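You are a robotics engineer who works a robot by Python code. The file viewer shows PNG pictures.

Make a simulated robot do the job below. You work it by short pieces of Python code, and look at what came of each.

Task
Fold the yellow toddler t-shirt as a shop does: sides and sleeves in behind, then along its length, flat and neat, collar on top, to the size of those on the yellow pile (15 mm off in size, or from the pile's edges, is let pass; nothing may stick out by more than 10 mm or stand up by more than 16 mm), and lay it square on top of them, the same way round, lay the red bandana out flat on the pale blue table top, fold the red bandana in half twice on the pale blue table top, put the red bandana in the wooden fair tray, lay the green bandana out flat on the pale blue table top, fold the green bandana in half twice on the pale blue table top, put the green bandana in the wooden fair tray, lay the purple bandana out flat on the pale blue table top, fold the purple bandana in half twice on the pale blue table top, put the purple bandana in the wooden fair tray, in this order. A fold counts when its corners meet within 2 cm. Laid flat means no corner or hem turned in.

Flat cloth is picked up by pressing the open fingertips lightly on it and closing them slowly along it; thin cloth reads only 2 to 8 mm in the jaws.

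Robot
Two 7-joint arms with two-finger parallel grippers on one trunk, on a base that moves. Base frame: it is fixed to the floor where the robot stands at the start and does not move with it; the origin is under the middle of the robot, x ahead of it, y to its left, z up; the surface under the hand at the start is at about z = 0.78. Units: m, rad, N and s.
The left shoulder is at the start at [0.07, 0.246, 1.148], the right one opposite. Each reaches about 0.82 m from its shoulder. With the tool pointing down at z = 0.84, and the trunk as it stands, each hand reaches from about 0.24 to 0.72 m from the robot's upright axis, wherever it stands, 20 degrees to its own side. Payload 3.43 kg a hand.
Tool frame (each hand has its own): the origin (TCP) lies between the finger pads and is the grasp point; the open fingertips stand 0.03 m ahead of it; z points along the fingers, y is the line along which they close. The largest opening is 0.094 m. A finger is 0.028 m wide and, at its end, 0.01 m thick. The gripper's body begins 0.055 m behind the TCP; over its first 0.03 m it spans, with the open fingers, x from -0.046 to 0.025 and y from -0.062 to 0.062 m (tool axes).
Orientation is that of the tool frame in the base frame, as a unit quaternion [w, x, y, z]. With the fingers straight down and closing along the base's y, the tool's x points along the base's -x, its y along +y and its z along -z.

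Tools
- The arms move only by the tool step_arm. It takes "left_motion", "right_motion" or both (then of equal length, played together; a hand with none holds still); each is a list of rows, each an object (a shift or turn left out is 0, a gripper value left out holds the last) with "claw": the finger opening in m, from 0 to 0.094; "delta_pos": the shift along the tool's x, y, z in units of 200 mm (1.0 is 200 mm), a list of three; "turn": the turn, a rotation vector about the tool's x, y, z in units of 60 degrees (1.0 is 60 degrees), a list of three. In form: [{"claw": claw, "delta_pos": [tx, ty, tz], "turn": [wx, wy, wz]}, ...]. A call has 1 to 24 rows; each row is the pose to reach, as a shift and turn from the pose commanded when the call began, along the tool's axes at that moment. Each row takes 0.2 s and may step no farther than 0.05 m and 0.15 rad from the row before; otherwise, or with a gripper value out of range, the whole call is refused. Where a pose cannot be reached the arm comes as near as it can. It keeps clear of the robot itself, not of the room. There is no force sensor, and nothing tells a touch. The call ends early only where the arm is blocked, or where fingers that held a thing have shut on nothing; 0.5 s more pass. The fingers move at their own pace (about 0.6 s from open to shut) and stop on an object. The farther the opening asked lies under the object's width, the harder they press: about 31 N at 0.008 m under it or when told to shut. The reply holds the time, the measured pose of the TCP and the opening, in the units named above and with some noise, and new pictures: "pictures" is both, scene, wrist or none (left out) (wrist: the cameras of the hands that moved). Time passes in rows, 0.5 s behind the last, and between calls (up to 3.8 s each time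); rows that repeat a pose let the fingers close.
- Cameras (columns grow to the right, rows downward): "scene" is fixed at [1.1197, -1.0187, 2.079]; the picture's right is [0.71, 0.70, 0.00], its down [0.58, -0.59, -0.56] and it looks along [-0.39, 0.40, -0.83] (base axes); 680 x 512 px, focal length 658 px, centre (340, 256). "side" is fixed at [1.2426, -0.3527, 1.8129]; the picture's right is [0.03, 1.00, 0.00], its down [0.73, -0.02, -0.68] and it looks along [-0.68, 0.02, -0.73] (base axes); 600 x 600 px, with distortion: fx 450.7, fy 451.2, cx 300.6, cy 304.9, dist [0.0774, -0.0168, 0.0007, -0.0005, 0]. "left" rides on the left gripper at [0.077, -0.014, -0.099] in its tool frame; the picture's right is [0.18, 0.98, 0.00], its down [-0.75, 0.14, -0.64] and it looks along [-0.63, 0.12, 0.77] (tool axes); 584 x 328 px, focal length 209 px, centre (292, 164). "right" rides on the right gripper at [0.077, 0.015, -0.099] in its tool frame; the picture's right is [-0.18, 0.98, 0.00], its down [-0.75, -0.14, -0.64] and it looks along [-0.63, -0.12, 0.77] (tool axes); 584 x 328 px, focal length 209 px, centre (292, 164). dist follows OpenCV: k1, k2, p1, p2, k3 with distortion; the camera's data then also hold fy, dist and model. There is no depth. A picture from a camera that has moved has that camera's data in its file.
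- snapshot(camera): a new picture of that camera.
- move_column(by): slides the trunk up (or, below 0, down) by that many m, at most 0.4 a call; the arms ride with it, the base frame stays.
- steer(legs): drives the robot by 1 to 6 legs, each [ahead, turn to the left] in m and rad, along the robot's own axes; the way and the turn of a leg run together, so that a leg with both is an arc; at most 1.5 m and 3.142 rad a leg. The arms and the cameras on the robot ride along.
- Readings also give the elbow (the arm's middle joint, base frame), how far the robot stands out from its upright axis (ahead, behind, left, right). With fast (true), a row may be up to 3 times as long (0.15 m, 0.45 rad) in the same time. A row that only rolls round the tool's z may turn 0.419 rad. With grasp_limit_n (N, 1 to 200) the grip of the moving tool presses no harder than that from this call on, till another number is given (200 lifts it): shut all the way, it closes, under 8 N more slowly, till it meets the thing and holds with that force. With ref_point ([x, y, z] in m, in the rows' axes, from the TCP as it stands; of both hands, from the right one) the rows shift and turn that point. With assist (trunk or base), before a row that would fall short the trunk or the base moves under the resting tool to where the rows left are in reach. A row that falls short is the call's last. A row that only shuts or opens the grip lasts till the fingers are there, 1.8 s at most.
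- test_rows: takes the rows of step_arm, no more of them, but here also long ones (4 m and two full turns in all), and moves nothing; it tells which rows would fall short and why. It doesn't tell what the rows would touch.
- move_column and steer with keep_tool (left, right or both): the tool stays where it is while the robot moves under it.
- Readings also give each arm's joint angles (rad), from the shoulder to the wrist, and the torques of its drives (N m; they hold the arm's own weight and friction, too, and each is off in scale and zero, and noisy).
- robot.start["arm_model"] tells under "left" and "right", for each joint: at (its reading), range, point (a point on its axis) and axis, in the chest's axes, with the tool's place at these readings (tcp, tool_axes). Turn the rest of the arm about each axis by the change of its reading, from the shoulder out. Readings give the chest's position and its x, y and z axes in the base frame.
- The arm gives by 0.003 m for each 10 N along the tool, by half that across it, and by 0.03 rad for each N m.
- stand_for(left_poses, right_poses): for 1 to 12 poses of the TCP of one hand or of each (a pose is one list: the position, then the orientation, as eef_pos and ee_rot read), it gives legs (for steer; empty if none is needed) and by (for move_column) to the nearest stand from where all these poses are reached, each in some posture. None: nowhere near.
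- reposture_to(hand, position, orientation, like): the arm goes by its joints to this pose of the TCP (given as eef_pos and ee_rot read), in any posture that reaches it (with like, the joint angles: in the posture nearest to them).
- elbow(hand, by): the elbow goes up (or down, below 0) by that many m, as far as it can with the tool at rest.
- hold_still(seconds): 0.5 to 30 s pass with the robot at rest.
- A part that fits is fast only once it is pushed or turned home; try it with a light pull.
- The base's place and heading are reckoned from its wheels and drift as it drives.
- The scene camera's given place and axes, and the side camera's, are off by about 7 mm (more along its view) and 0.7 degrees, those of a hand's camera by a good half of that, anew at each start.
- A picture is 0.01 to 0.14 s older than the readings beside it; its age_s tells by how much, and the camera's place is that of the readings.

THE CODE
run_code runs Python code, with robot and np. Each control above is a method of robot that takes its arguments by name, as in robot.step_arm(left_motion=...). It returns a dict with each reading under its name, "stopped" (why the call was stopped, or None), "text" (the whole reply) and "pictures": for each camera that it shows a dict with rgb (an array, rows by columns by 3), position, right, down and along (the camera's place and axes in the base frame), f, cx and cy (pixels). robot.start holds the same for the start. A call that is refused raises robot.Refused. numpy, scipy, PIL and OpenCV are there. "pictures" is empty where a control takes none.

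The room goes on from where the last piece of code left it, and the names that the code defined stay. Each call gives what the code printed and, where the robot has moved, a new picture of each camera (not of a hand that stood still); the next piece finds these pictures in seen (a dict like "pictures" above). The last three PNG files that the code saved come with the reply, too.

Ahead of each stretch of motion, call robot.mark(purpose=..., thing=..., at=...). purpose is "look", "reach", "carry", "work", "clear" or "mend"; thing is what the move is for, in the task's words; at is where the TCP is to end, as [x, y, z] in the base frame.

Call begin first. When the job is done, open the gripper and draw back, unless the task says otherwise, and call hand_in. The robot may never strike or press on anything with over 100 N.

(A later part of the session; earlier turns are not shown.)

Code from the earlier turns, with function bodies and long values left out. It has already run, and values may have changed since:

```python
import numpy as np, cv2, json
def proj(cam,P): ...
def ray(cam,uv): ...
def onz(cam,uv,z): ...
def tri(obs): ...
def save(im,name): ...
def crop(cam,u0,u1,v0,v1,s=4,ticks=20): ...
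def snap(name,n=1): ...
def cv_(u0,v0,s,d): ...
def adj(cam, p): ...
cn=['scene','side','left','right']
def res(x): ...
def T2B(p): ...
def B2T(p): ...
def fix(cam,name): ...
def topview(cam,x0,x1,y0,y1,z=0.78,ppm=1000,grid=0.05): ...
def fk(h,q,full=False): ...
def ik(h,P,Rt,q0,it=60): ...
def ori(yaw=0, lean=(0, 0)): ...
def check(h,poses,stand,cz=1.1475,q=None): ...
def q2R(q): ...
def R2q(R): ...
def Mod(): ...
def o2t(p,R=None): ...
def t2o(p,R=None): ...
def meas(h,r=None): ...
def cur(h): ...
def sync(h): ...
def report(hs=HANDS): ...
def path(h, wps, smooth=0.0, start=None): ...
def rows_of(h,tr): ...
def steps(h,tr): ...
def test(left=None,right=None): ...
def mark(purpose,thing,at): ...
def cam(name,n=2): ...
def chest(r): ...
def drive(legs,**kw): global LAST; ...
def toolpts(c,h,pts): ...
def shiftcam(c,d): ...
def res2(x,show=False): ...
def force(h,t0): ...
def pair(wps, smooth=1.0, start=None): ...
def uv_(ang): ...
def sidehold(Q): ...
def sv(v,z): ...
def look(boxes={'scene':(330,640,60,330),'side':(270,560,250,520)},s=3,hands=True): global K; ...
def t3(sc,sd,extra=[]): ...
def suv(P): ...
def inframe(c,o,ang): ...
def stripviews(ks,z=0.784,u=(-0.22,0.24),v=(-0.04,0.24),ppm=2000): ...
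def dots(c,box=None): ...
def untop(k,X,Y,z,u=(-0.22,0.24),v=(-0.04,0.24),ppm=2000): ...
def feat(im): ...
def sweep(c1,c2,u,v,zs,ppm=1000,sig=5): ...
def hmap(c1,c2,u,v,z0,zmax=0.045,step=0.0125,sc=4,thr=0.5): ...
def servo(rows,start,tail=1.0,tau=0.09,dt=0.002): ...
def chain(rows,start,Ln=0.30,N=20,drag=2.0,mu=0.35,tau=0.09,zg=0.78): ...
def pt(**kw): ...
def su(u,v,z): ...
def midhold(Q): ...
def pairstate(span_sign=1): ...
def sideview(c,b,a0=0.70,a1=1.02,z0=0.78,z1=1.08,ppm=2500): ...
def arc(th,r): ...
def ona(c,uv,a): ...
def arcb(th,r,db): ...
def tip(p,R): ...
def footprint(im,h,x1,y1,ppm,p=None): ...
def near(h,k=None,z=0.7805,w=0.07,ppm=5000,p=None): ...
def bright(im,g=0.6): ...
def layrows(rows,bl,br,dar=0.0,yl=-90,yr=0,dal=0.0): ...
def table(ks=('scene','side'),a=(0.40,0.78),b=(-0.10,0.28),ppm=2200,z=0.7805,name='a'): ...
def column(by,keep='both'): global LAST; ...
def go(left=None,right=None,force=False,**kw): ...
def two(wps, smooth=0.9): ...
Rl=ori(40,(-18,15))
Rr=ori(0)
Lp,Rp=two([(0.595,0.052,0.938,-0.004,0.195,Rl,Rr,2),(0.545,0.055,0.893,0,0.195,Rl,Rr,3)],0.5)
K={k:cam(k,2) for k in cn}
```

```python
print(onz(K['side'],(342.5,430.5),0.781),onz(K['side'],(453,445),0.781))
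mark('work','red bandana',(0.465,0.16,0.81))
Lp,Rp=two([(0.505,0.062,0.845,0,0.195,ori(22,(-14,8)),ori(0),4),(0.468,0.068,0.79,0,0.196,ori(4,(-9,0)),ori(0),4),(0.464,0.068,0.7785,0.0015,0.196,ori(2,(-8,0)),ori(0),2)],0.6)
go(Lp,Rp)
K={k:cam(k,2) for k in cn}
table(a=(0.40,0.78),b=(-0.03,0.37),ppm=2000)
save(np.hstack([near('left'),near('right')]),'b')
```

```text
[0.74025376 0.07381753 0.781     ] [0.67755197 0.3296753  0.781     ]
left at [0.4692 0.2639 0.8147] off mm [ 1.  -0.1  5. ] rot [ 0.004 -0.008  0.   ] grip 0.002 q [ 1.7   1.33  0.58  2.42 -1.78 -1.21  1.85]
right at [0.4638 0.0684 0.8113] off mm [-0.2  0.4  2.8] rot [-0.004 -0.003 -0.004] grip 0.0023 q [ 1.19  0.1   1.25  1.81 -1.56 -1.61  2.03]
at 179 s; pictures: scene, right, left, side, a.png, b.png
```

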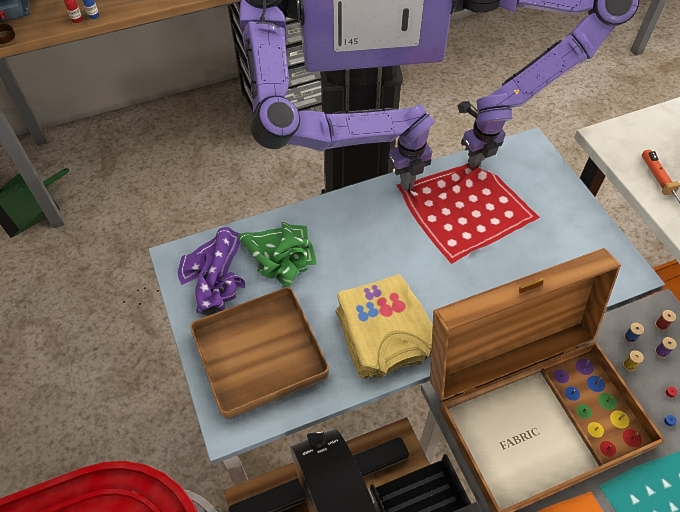

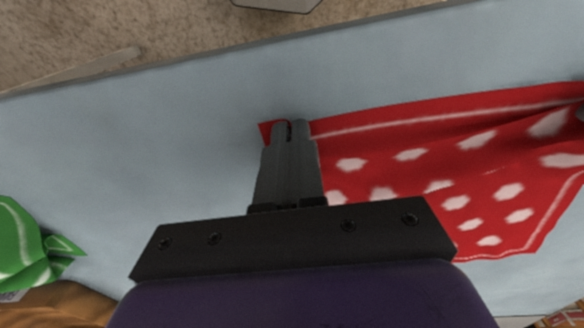

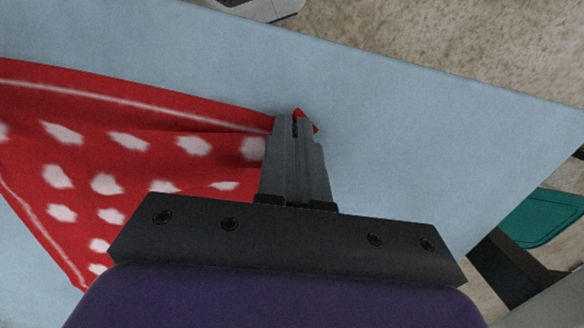

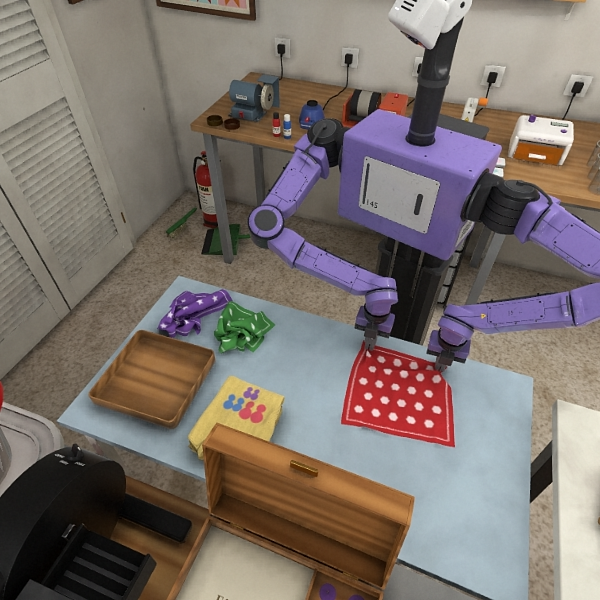

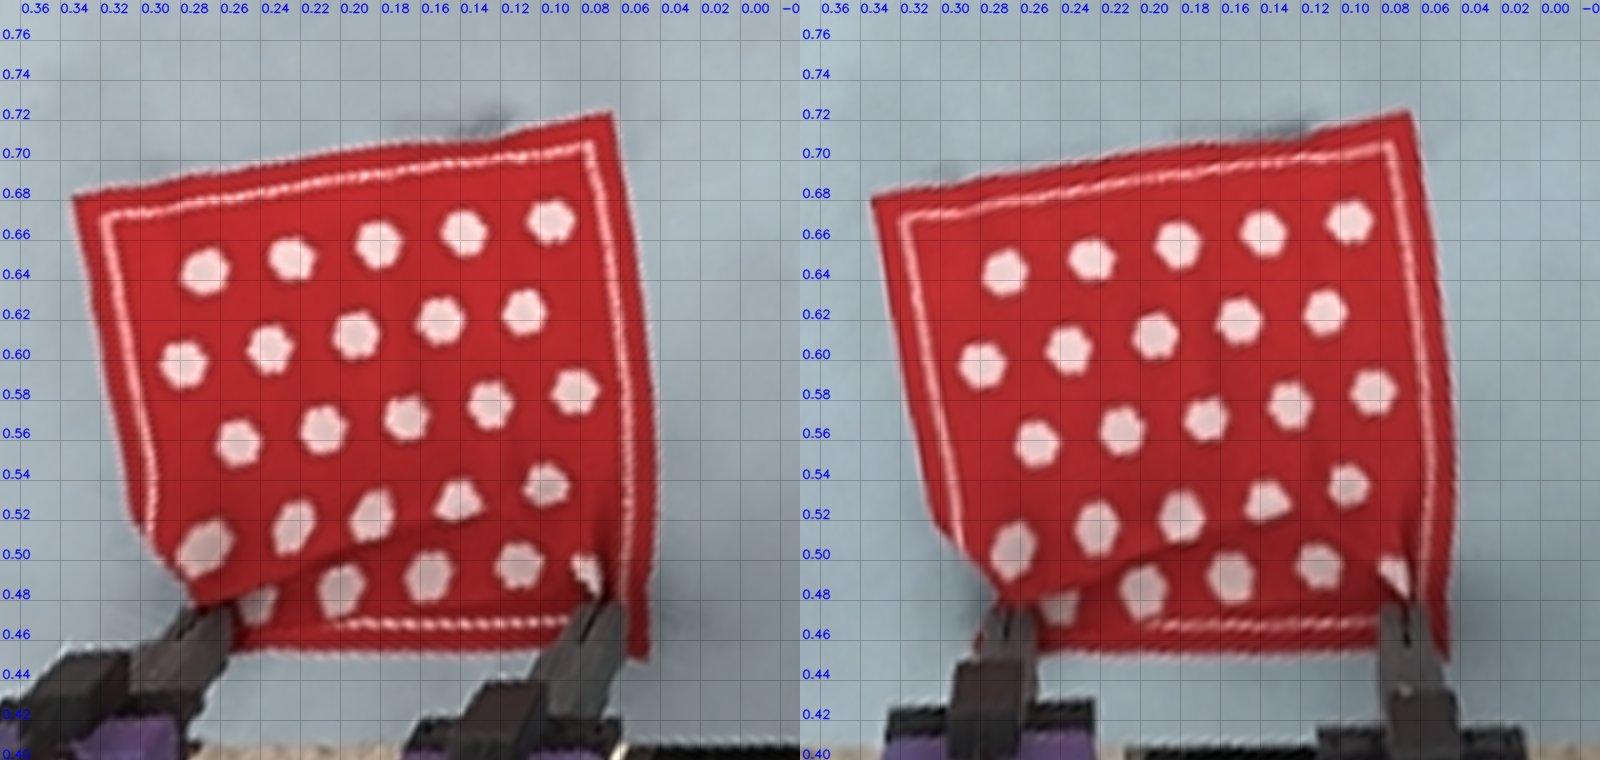

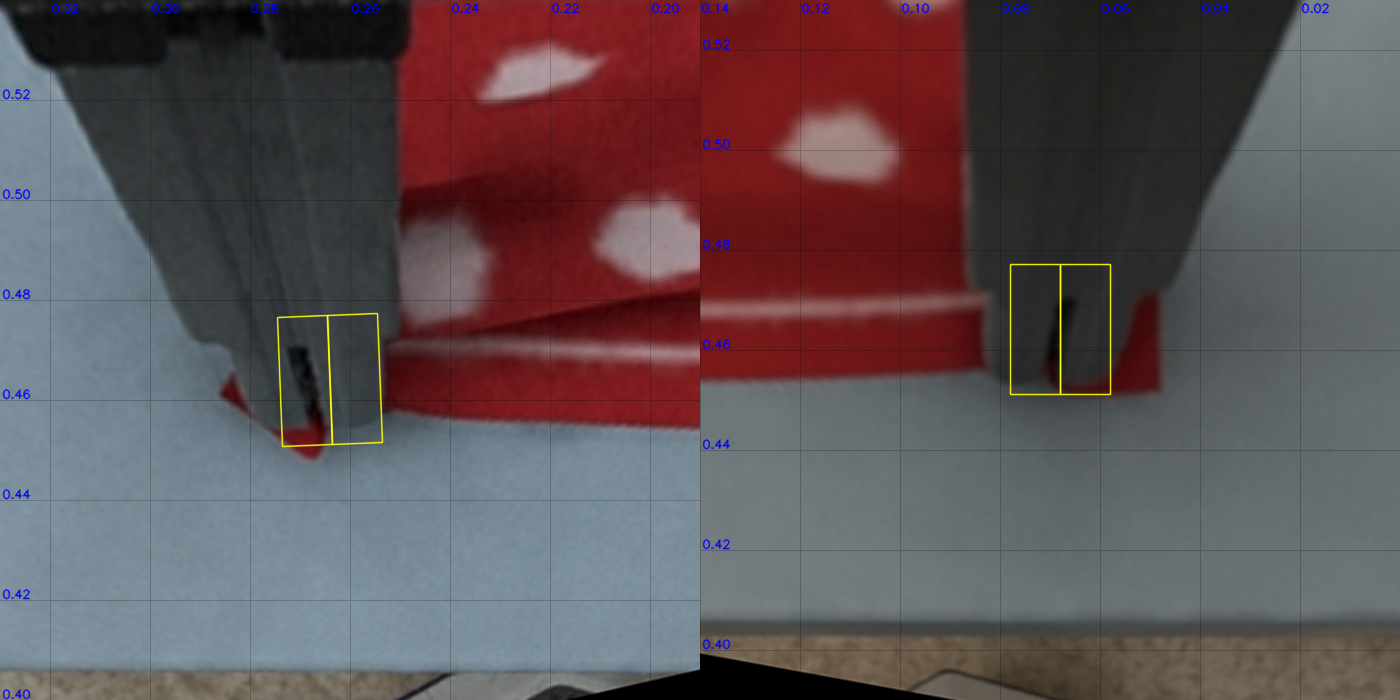

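```python
Rl=ori(8,(-16,0))
Lp=path('left',[(tip((0.455,0.264,0.789),ori(4,(-11,0))),ori(4,(-11,0)),0.0,2),(tip((0.431,0.261,0.789),Rl),Rl,0.0,3),(tip((0.430,0.261,0.783),Rl),Rl,0.0,1),(tip((0.428,0.276,0.783),Rl),Rl,0.033,6)])
Rp=path('right',[(None,None,0.0,6),((0.465,0.052,0.8085),ori(0),0.034,6)])
go(Lp,Rp)
K={k:cam(k,2) for k in cn}
table(a=(0.39,0.77),b=(-0.03,0.37),ppm=2000)
save(np.hstack([near('left'),near('right')]),'b')
```

```text
left at [0.4361 0.2747 0.8144] off mm [-0.1 -1.3  2.6] rot [-0.005 -0.004  0.   ] grip 0.0336 q [ 1.66  1.4   0.58  2.42 -1.66 -1.23  1.83]
right at [0.4643 0.0531 0.8106] off mm [-0.7  1.1  2.1] rot [ 0.004  0.001 -0.002] grip 0.0333 q [ 1.18  0.16  1.26  1.85 -1.58 -1.6   2.  ]
at 182 s; pictures: scene, right, left, side, a.png, b.png
```

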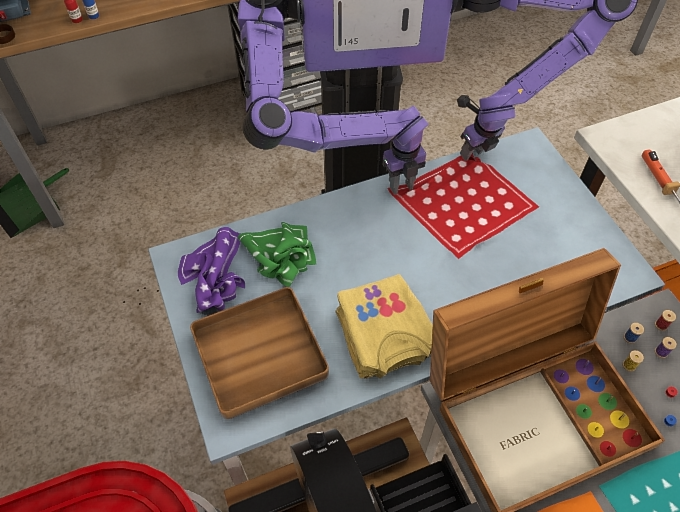

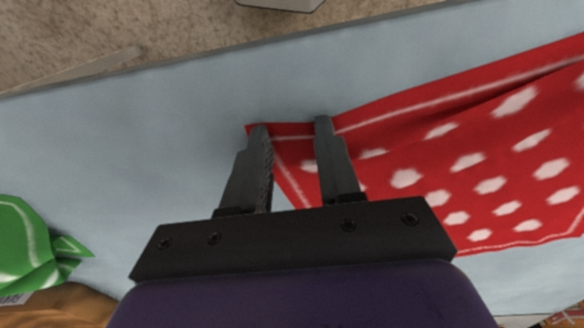

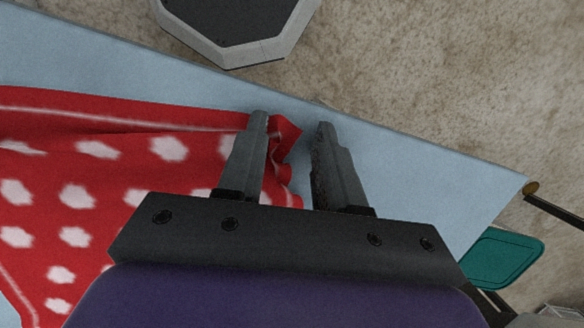

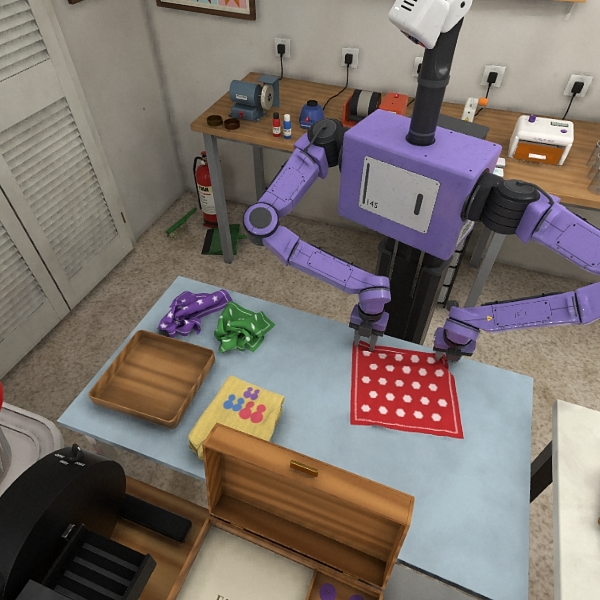

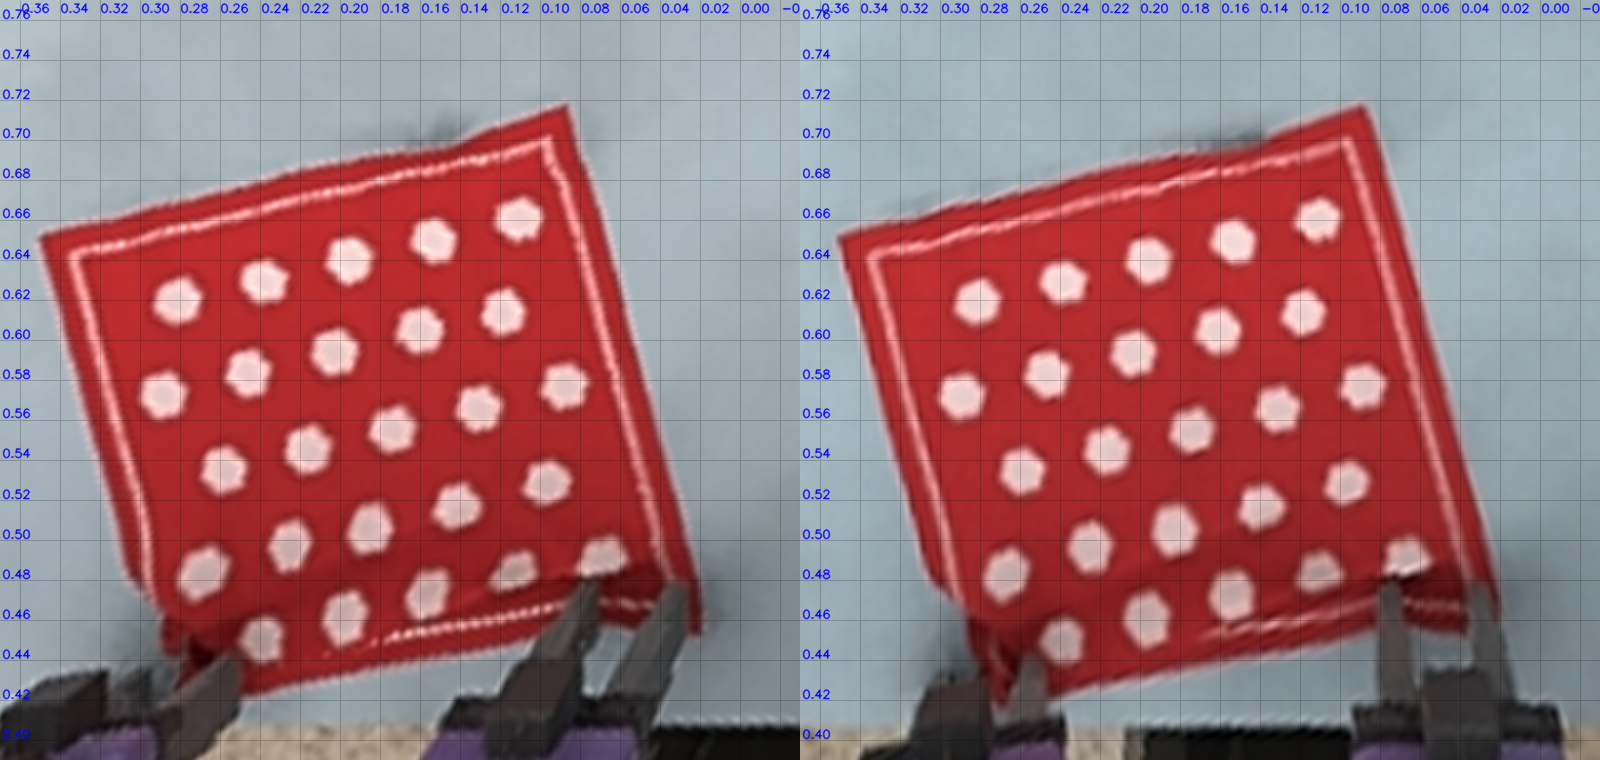

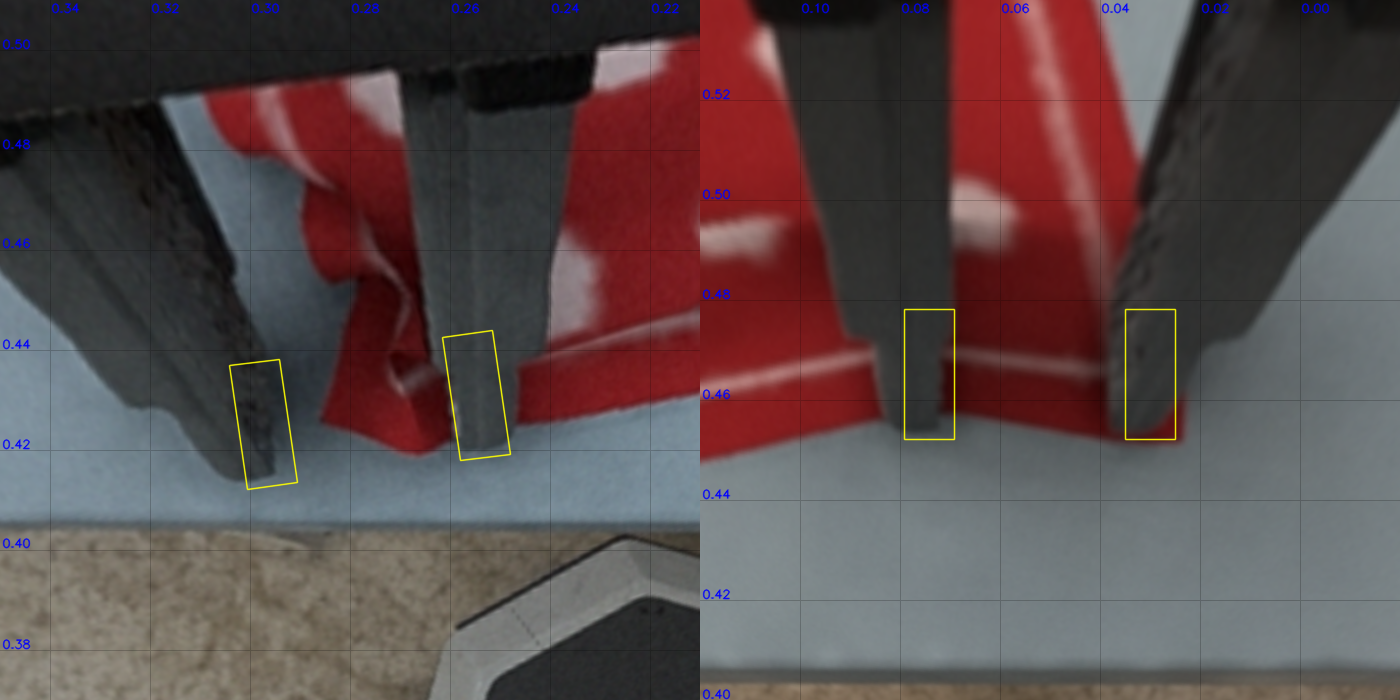

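```python
mark('clear','red bandana',(0.56,0.30,0.88))
Lp=path('left',[((0.445,0.276,0.835),ori(6,(-16,0)),None,2),((0.50,0.29,0.872),ori(-25,(-8,0)),None,4),((0.555,0.305,0.88),ori(-76),0.034,6)],0.7)
Rp=path('right',[((0.467,0.052,0.832),ori(0),None,2),((0.52,0.06,0.872),ori(42),None,4),((0.585,0.072,0.88),ori(104),0.034,6)],0.7)
go(Lp,Rp)
K={k:cam(k,2) for k in cn}
table(a=(0.37,0.75),b=(-0.03,0.37),ppm=2000)
table(('left','right'),a=(0.37,0.75),b=(-0.03,0.37),ppm=2000,name='b')
```

```text
Traceback (most recent call last):
  File "code80", line 4, in <module>
    go(Lp,Rp)
    ~~^^^^^^^
  File "code64", line 13, in go
    ok=_go(left,right,**kw)
  File "code8", line 59, in go
    LAST=robot.step_arm(**{h+'_motion':rows_of(h,t[i:i+24]) for h,t in trs.items()},**kw)
Refused: row 3 steps farther than a row can; nothing moved
at 182 s; pictures: scene, side
```

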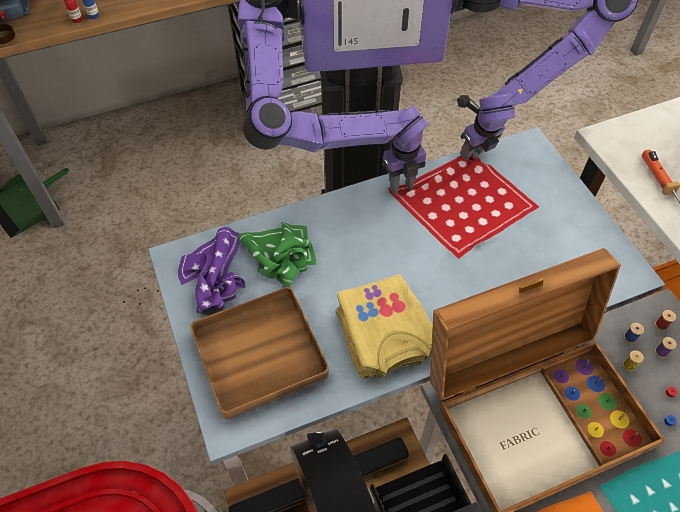

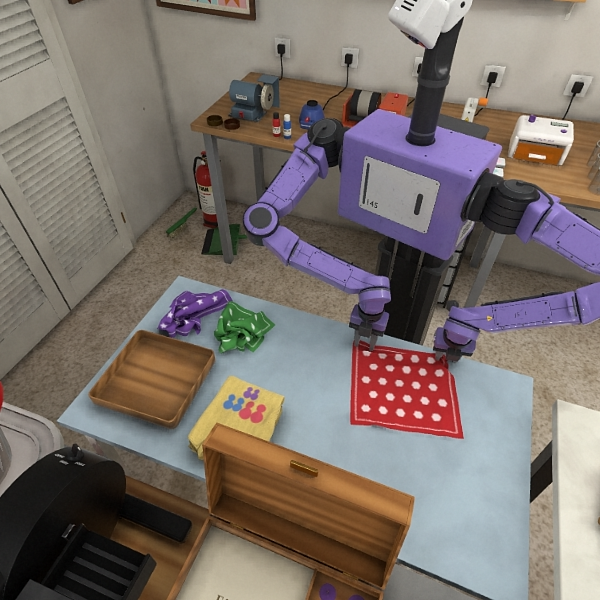

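```python
Lp=path('left',[((0.445,0.276,0.835),ori(6,(-16,0)),None,2),((0.50,0.29,0.872),ori(-28,(-8,0)),None,6),((0.555,0.305,0.88),ori(-76),0.034,7)],0.7)
Rp=path('right',[((0.467,0.052,0.832),ori(0),None,2),((0.52,0.06,0.872),ori(48),None,6),((0.585,0.072,0.88),ori(104),0.034,7)],0.7)
go(Lp,Rp)
K={k:cam(k,2) for k in cn}
table(a=(0.37,0.75),b=(-0.03,0.37),ppm=2000)
table(('left','right'),a=(0.37,0.75),b=(-0.03,0.37),ppm=2000,name='b')
```

```text
left at [0.5557 0.3057 0.8807] off mm [0.7 0.7 0.7] rot [0.001 0.006 0.   ] grip 0.0333 q [ 1.9   1.66  0.73  2.4  -1.54 -1.5   0.21]
right at [0.5851 0.0718 0.8808] off mm [ 0.1 -0.2  0.8] rot [ 0.001  0.006 -0.005] grip 0.0336 q [ 1.21  0.02  1.54  1.49 -1.35 -1.82 -0.03]
at 186 s; pictures: scene, right, left, side, a.png, b.png
```

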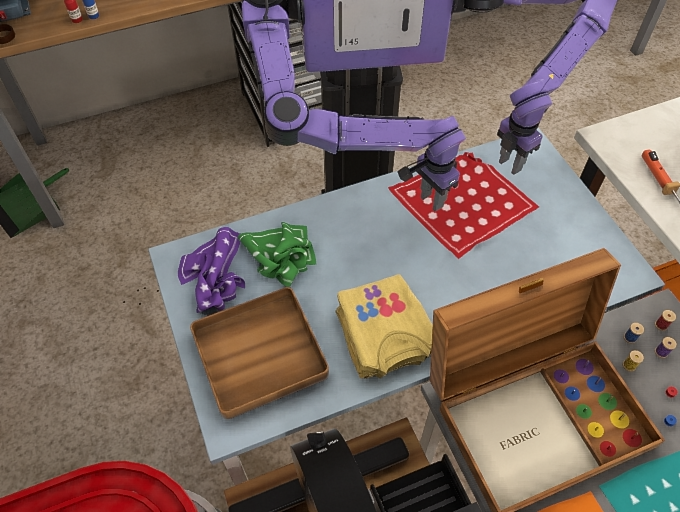

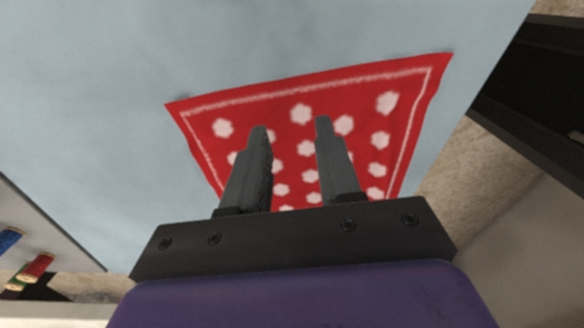

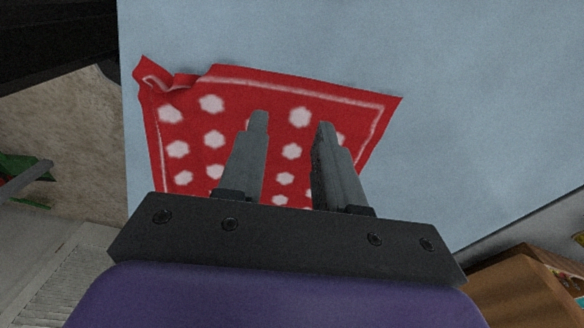

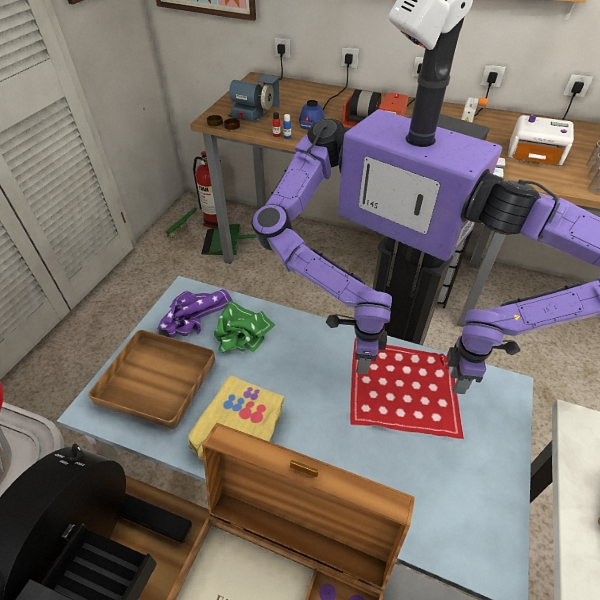

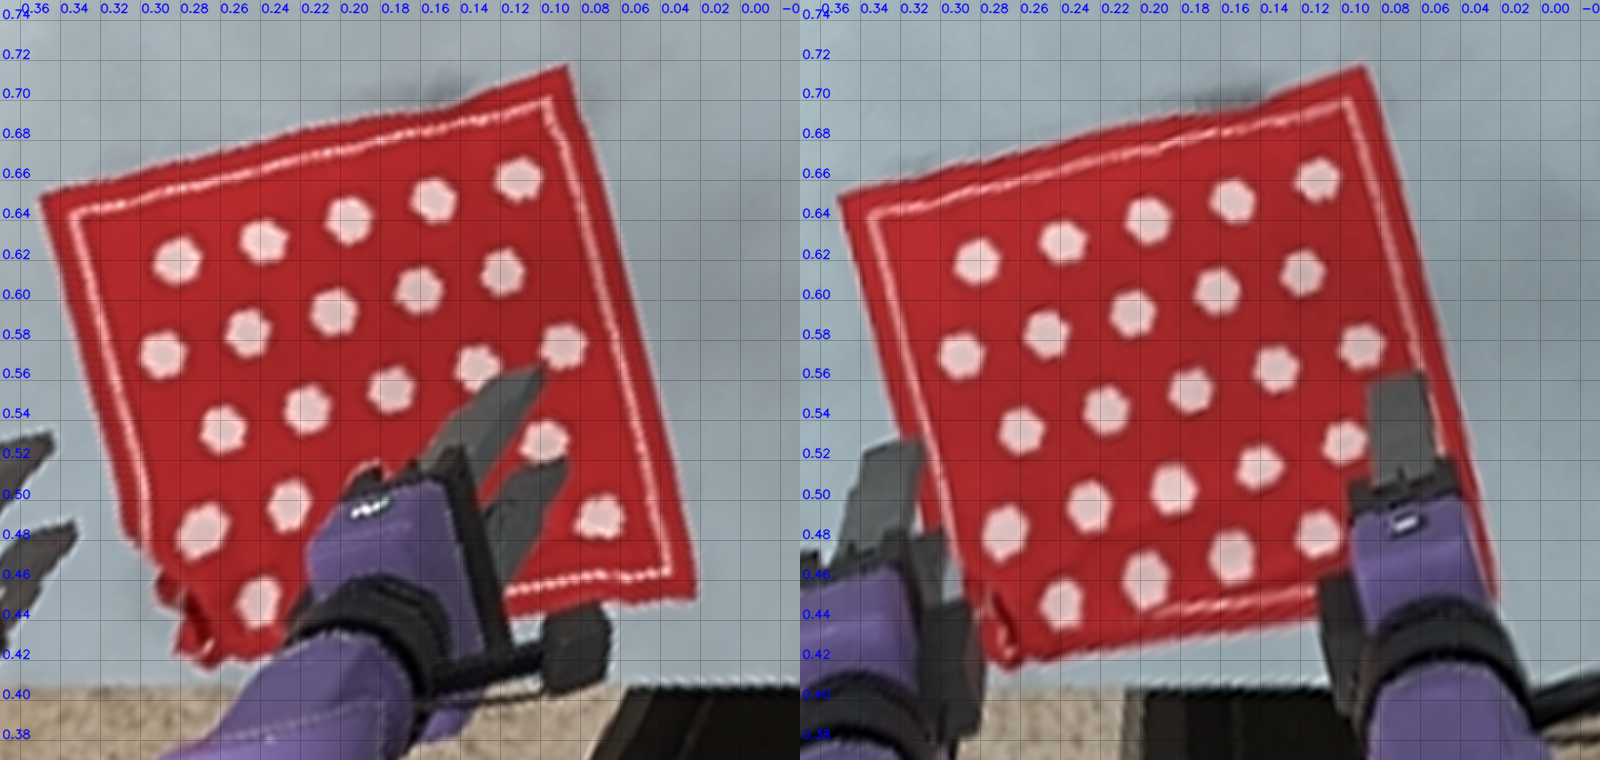

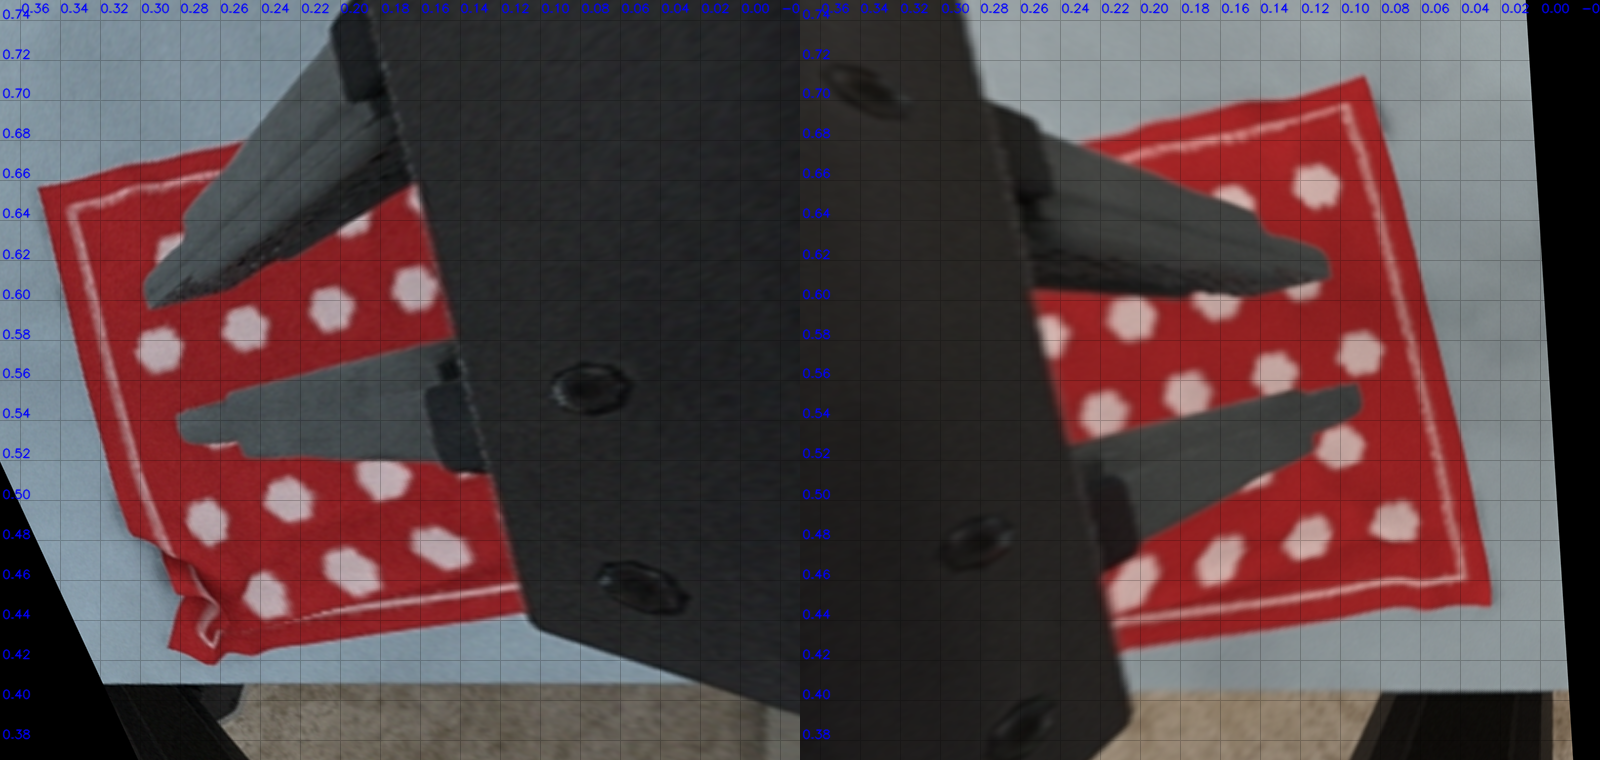

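```python
K={k:cam(k,4) for k in cn}
save(np.hstack([crop(K['left'],115,235,40,140,8),crop(K['scene'],450,490,140,180,20,ticks=10)]),'a')
save(np.hstack([topview(K[k],0.39,0.53,0.22,0.34,0.7805,4500,0.01) for k in ('scene','side','left')]),'b')
print(robot.test_rows(left_motion=rows_of('left',path('left',[((0.457,0.288,0.82),ori(-72),0.05,8),((0.457,0.288,0.807),None,None,2)])))['text'])
```

```text
left hand would fall short: row 6, 7, 8 (row 6: joint 4 at its end (1 is at the shoulder); short by 0.007 m and 0.0 rad; another posture of the arm reaches the last pose; with assist the robot looks for a place from which the rows are in reach)
at 186 s; pictures: scene, side, a.png, b.png
```

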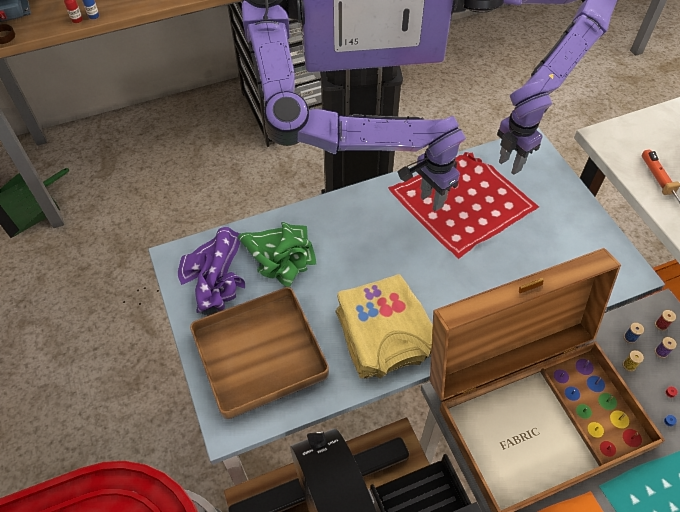

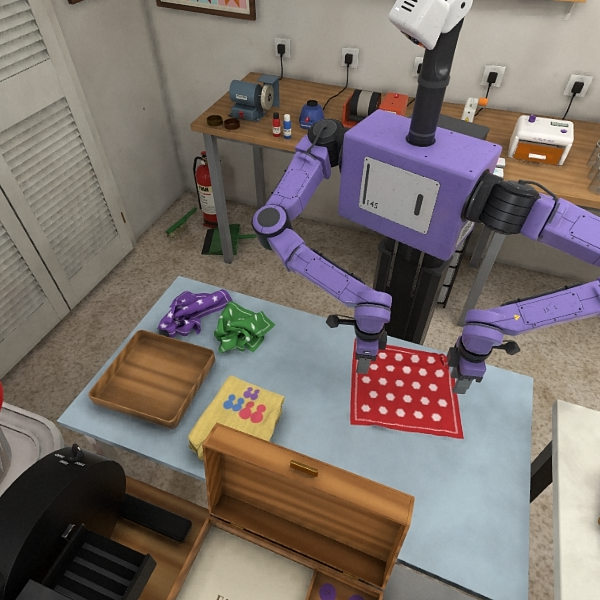

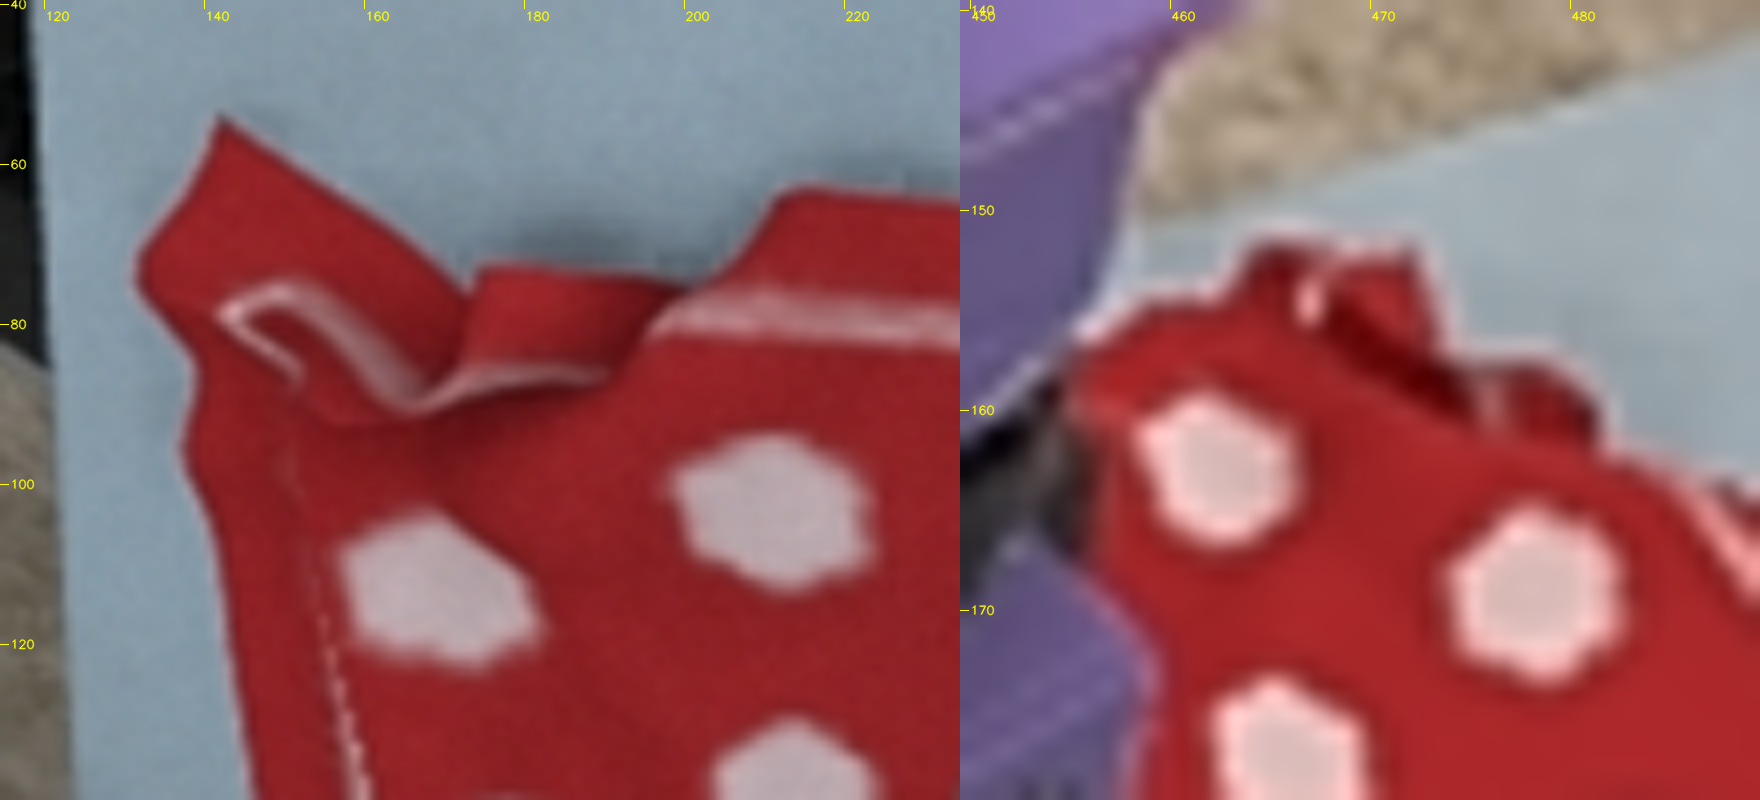

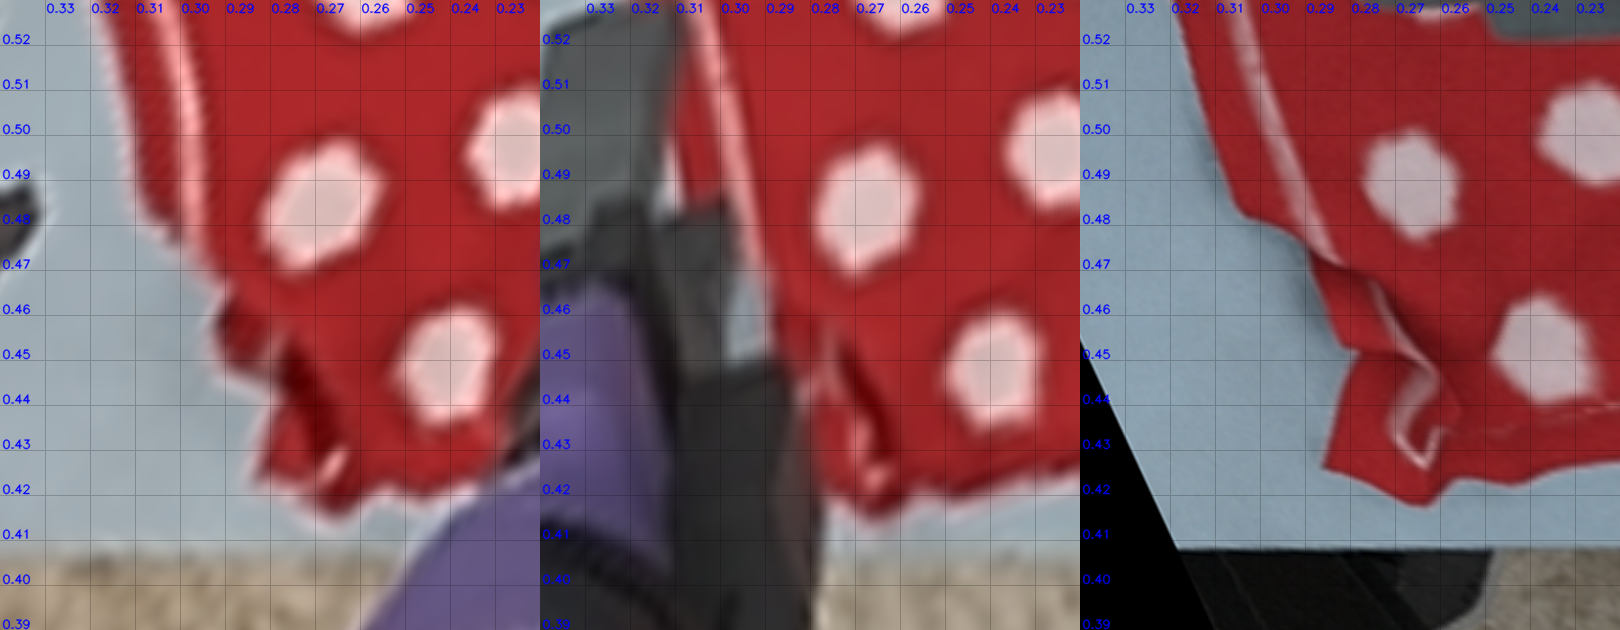

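```python
mark('work','red bandana',(0.4625,0.287,0.8075))
Y=-74
Lp=path('left',[((0.487,0.292,0.85),ori(Y,(-12,0)),0.062,4),((0.466,0.2875,0.822),ori(Y,(-4,0)),None,2),((0.4615,0.2865,0.8072),ori(Y),None,2),(None,None,None,1)])
go(Lp)
K['left']=cam('left',3)
save(np.hstack([near('left'),crop(K['left'],200,380,60,180,6)[:700]]),'a')
```

```text
left at [0.4617 0.2861 0.8113] off mm [ 0.2 -0.4  4.1] rot [-0.004 -0.     0.002] grip 0.0621 q [ 1.69  1.52  0.5   2.5  -2.07 -1.23  0.54]
at 188 s; pictures: scene, left, side, a.png
```

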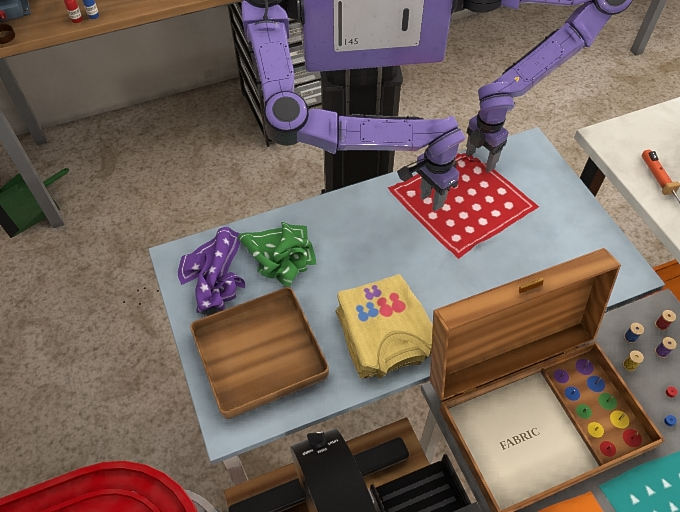

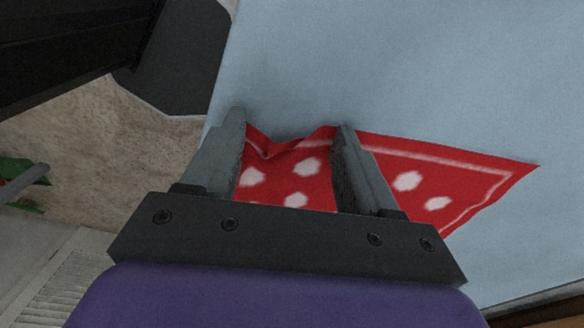

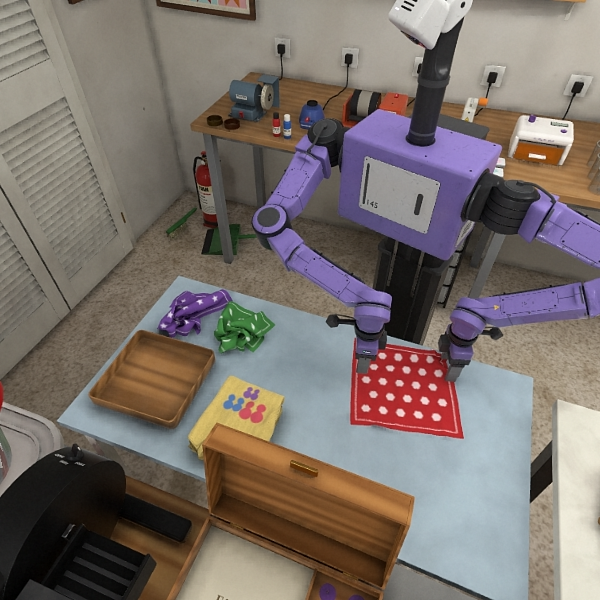

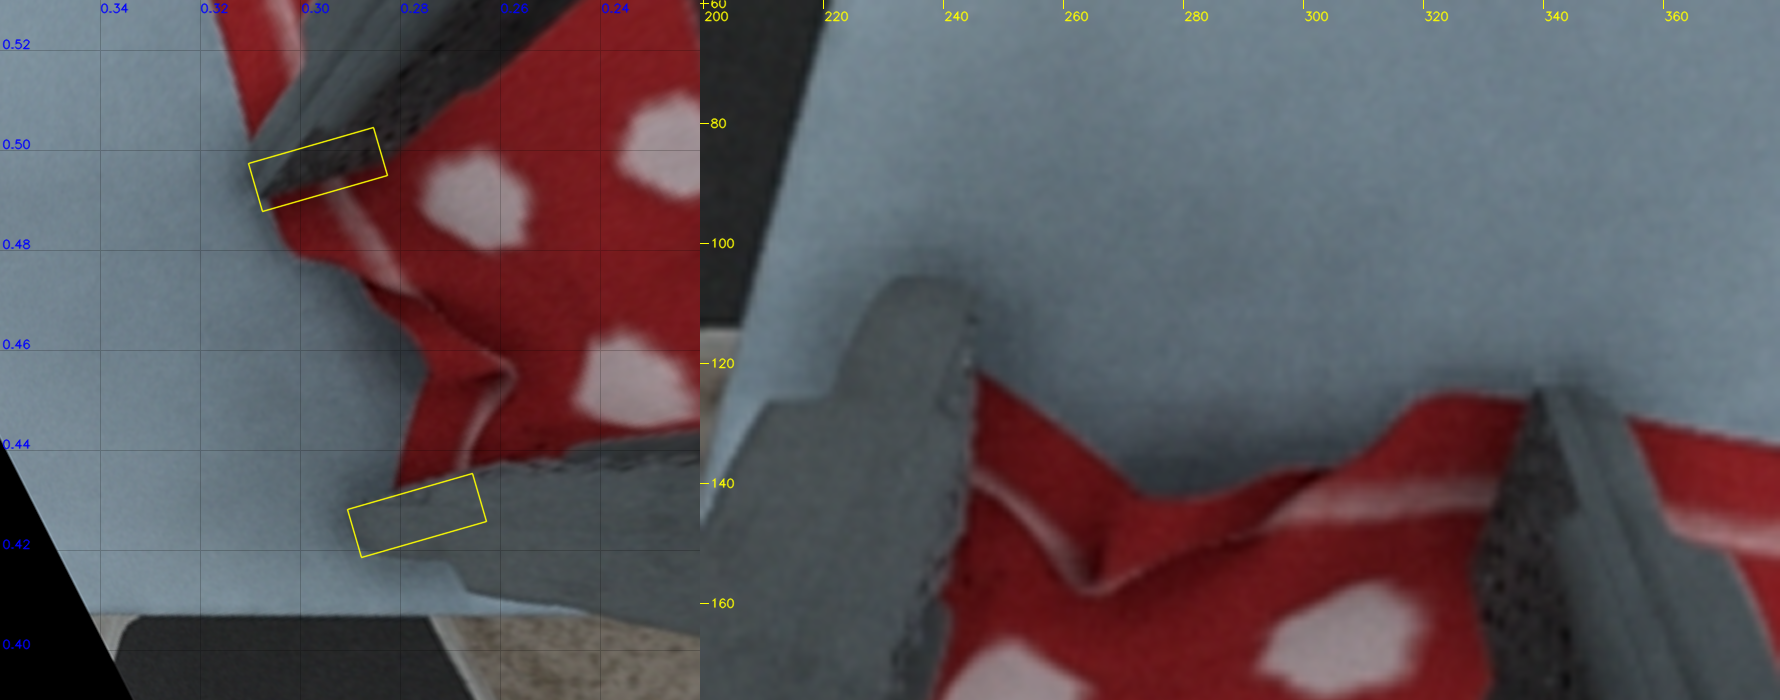

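```python
go(path('left',[((0.495,0.292,0.8075),ori(-80),0.094,8)]))
K={k:cam(k,2) for k in cn}
table(a=(0.39,0.77),b=(-0.03,0.37),ppm=2000)
save(np.hstack([near('left'),crop(K['left'],200,380,60,180,6)[:700]]),'b')
```

```text
left at [0.4936 0.2909 0.8113] off mm [-1.4 -1.1  3.8] rot [-0.001  0.003  0.   ] grip 0.0937 q [ 1.75  1.5   0.53  2.42 -1.95 -1.21  0.34]
at 190 s; pictures: scene, left, side, a.png, b.png
```

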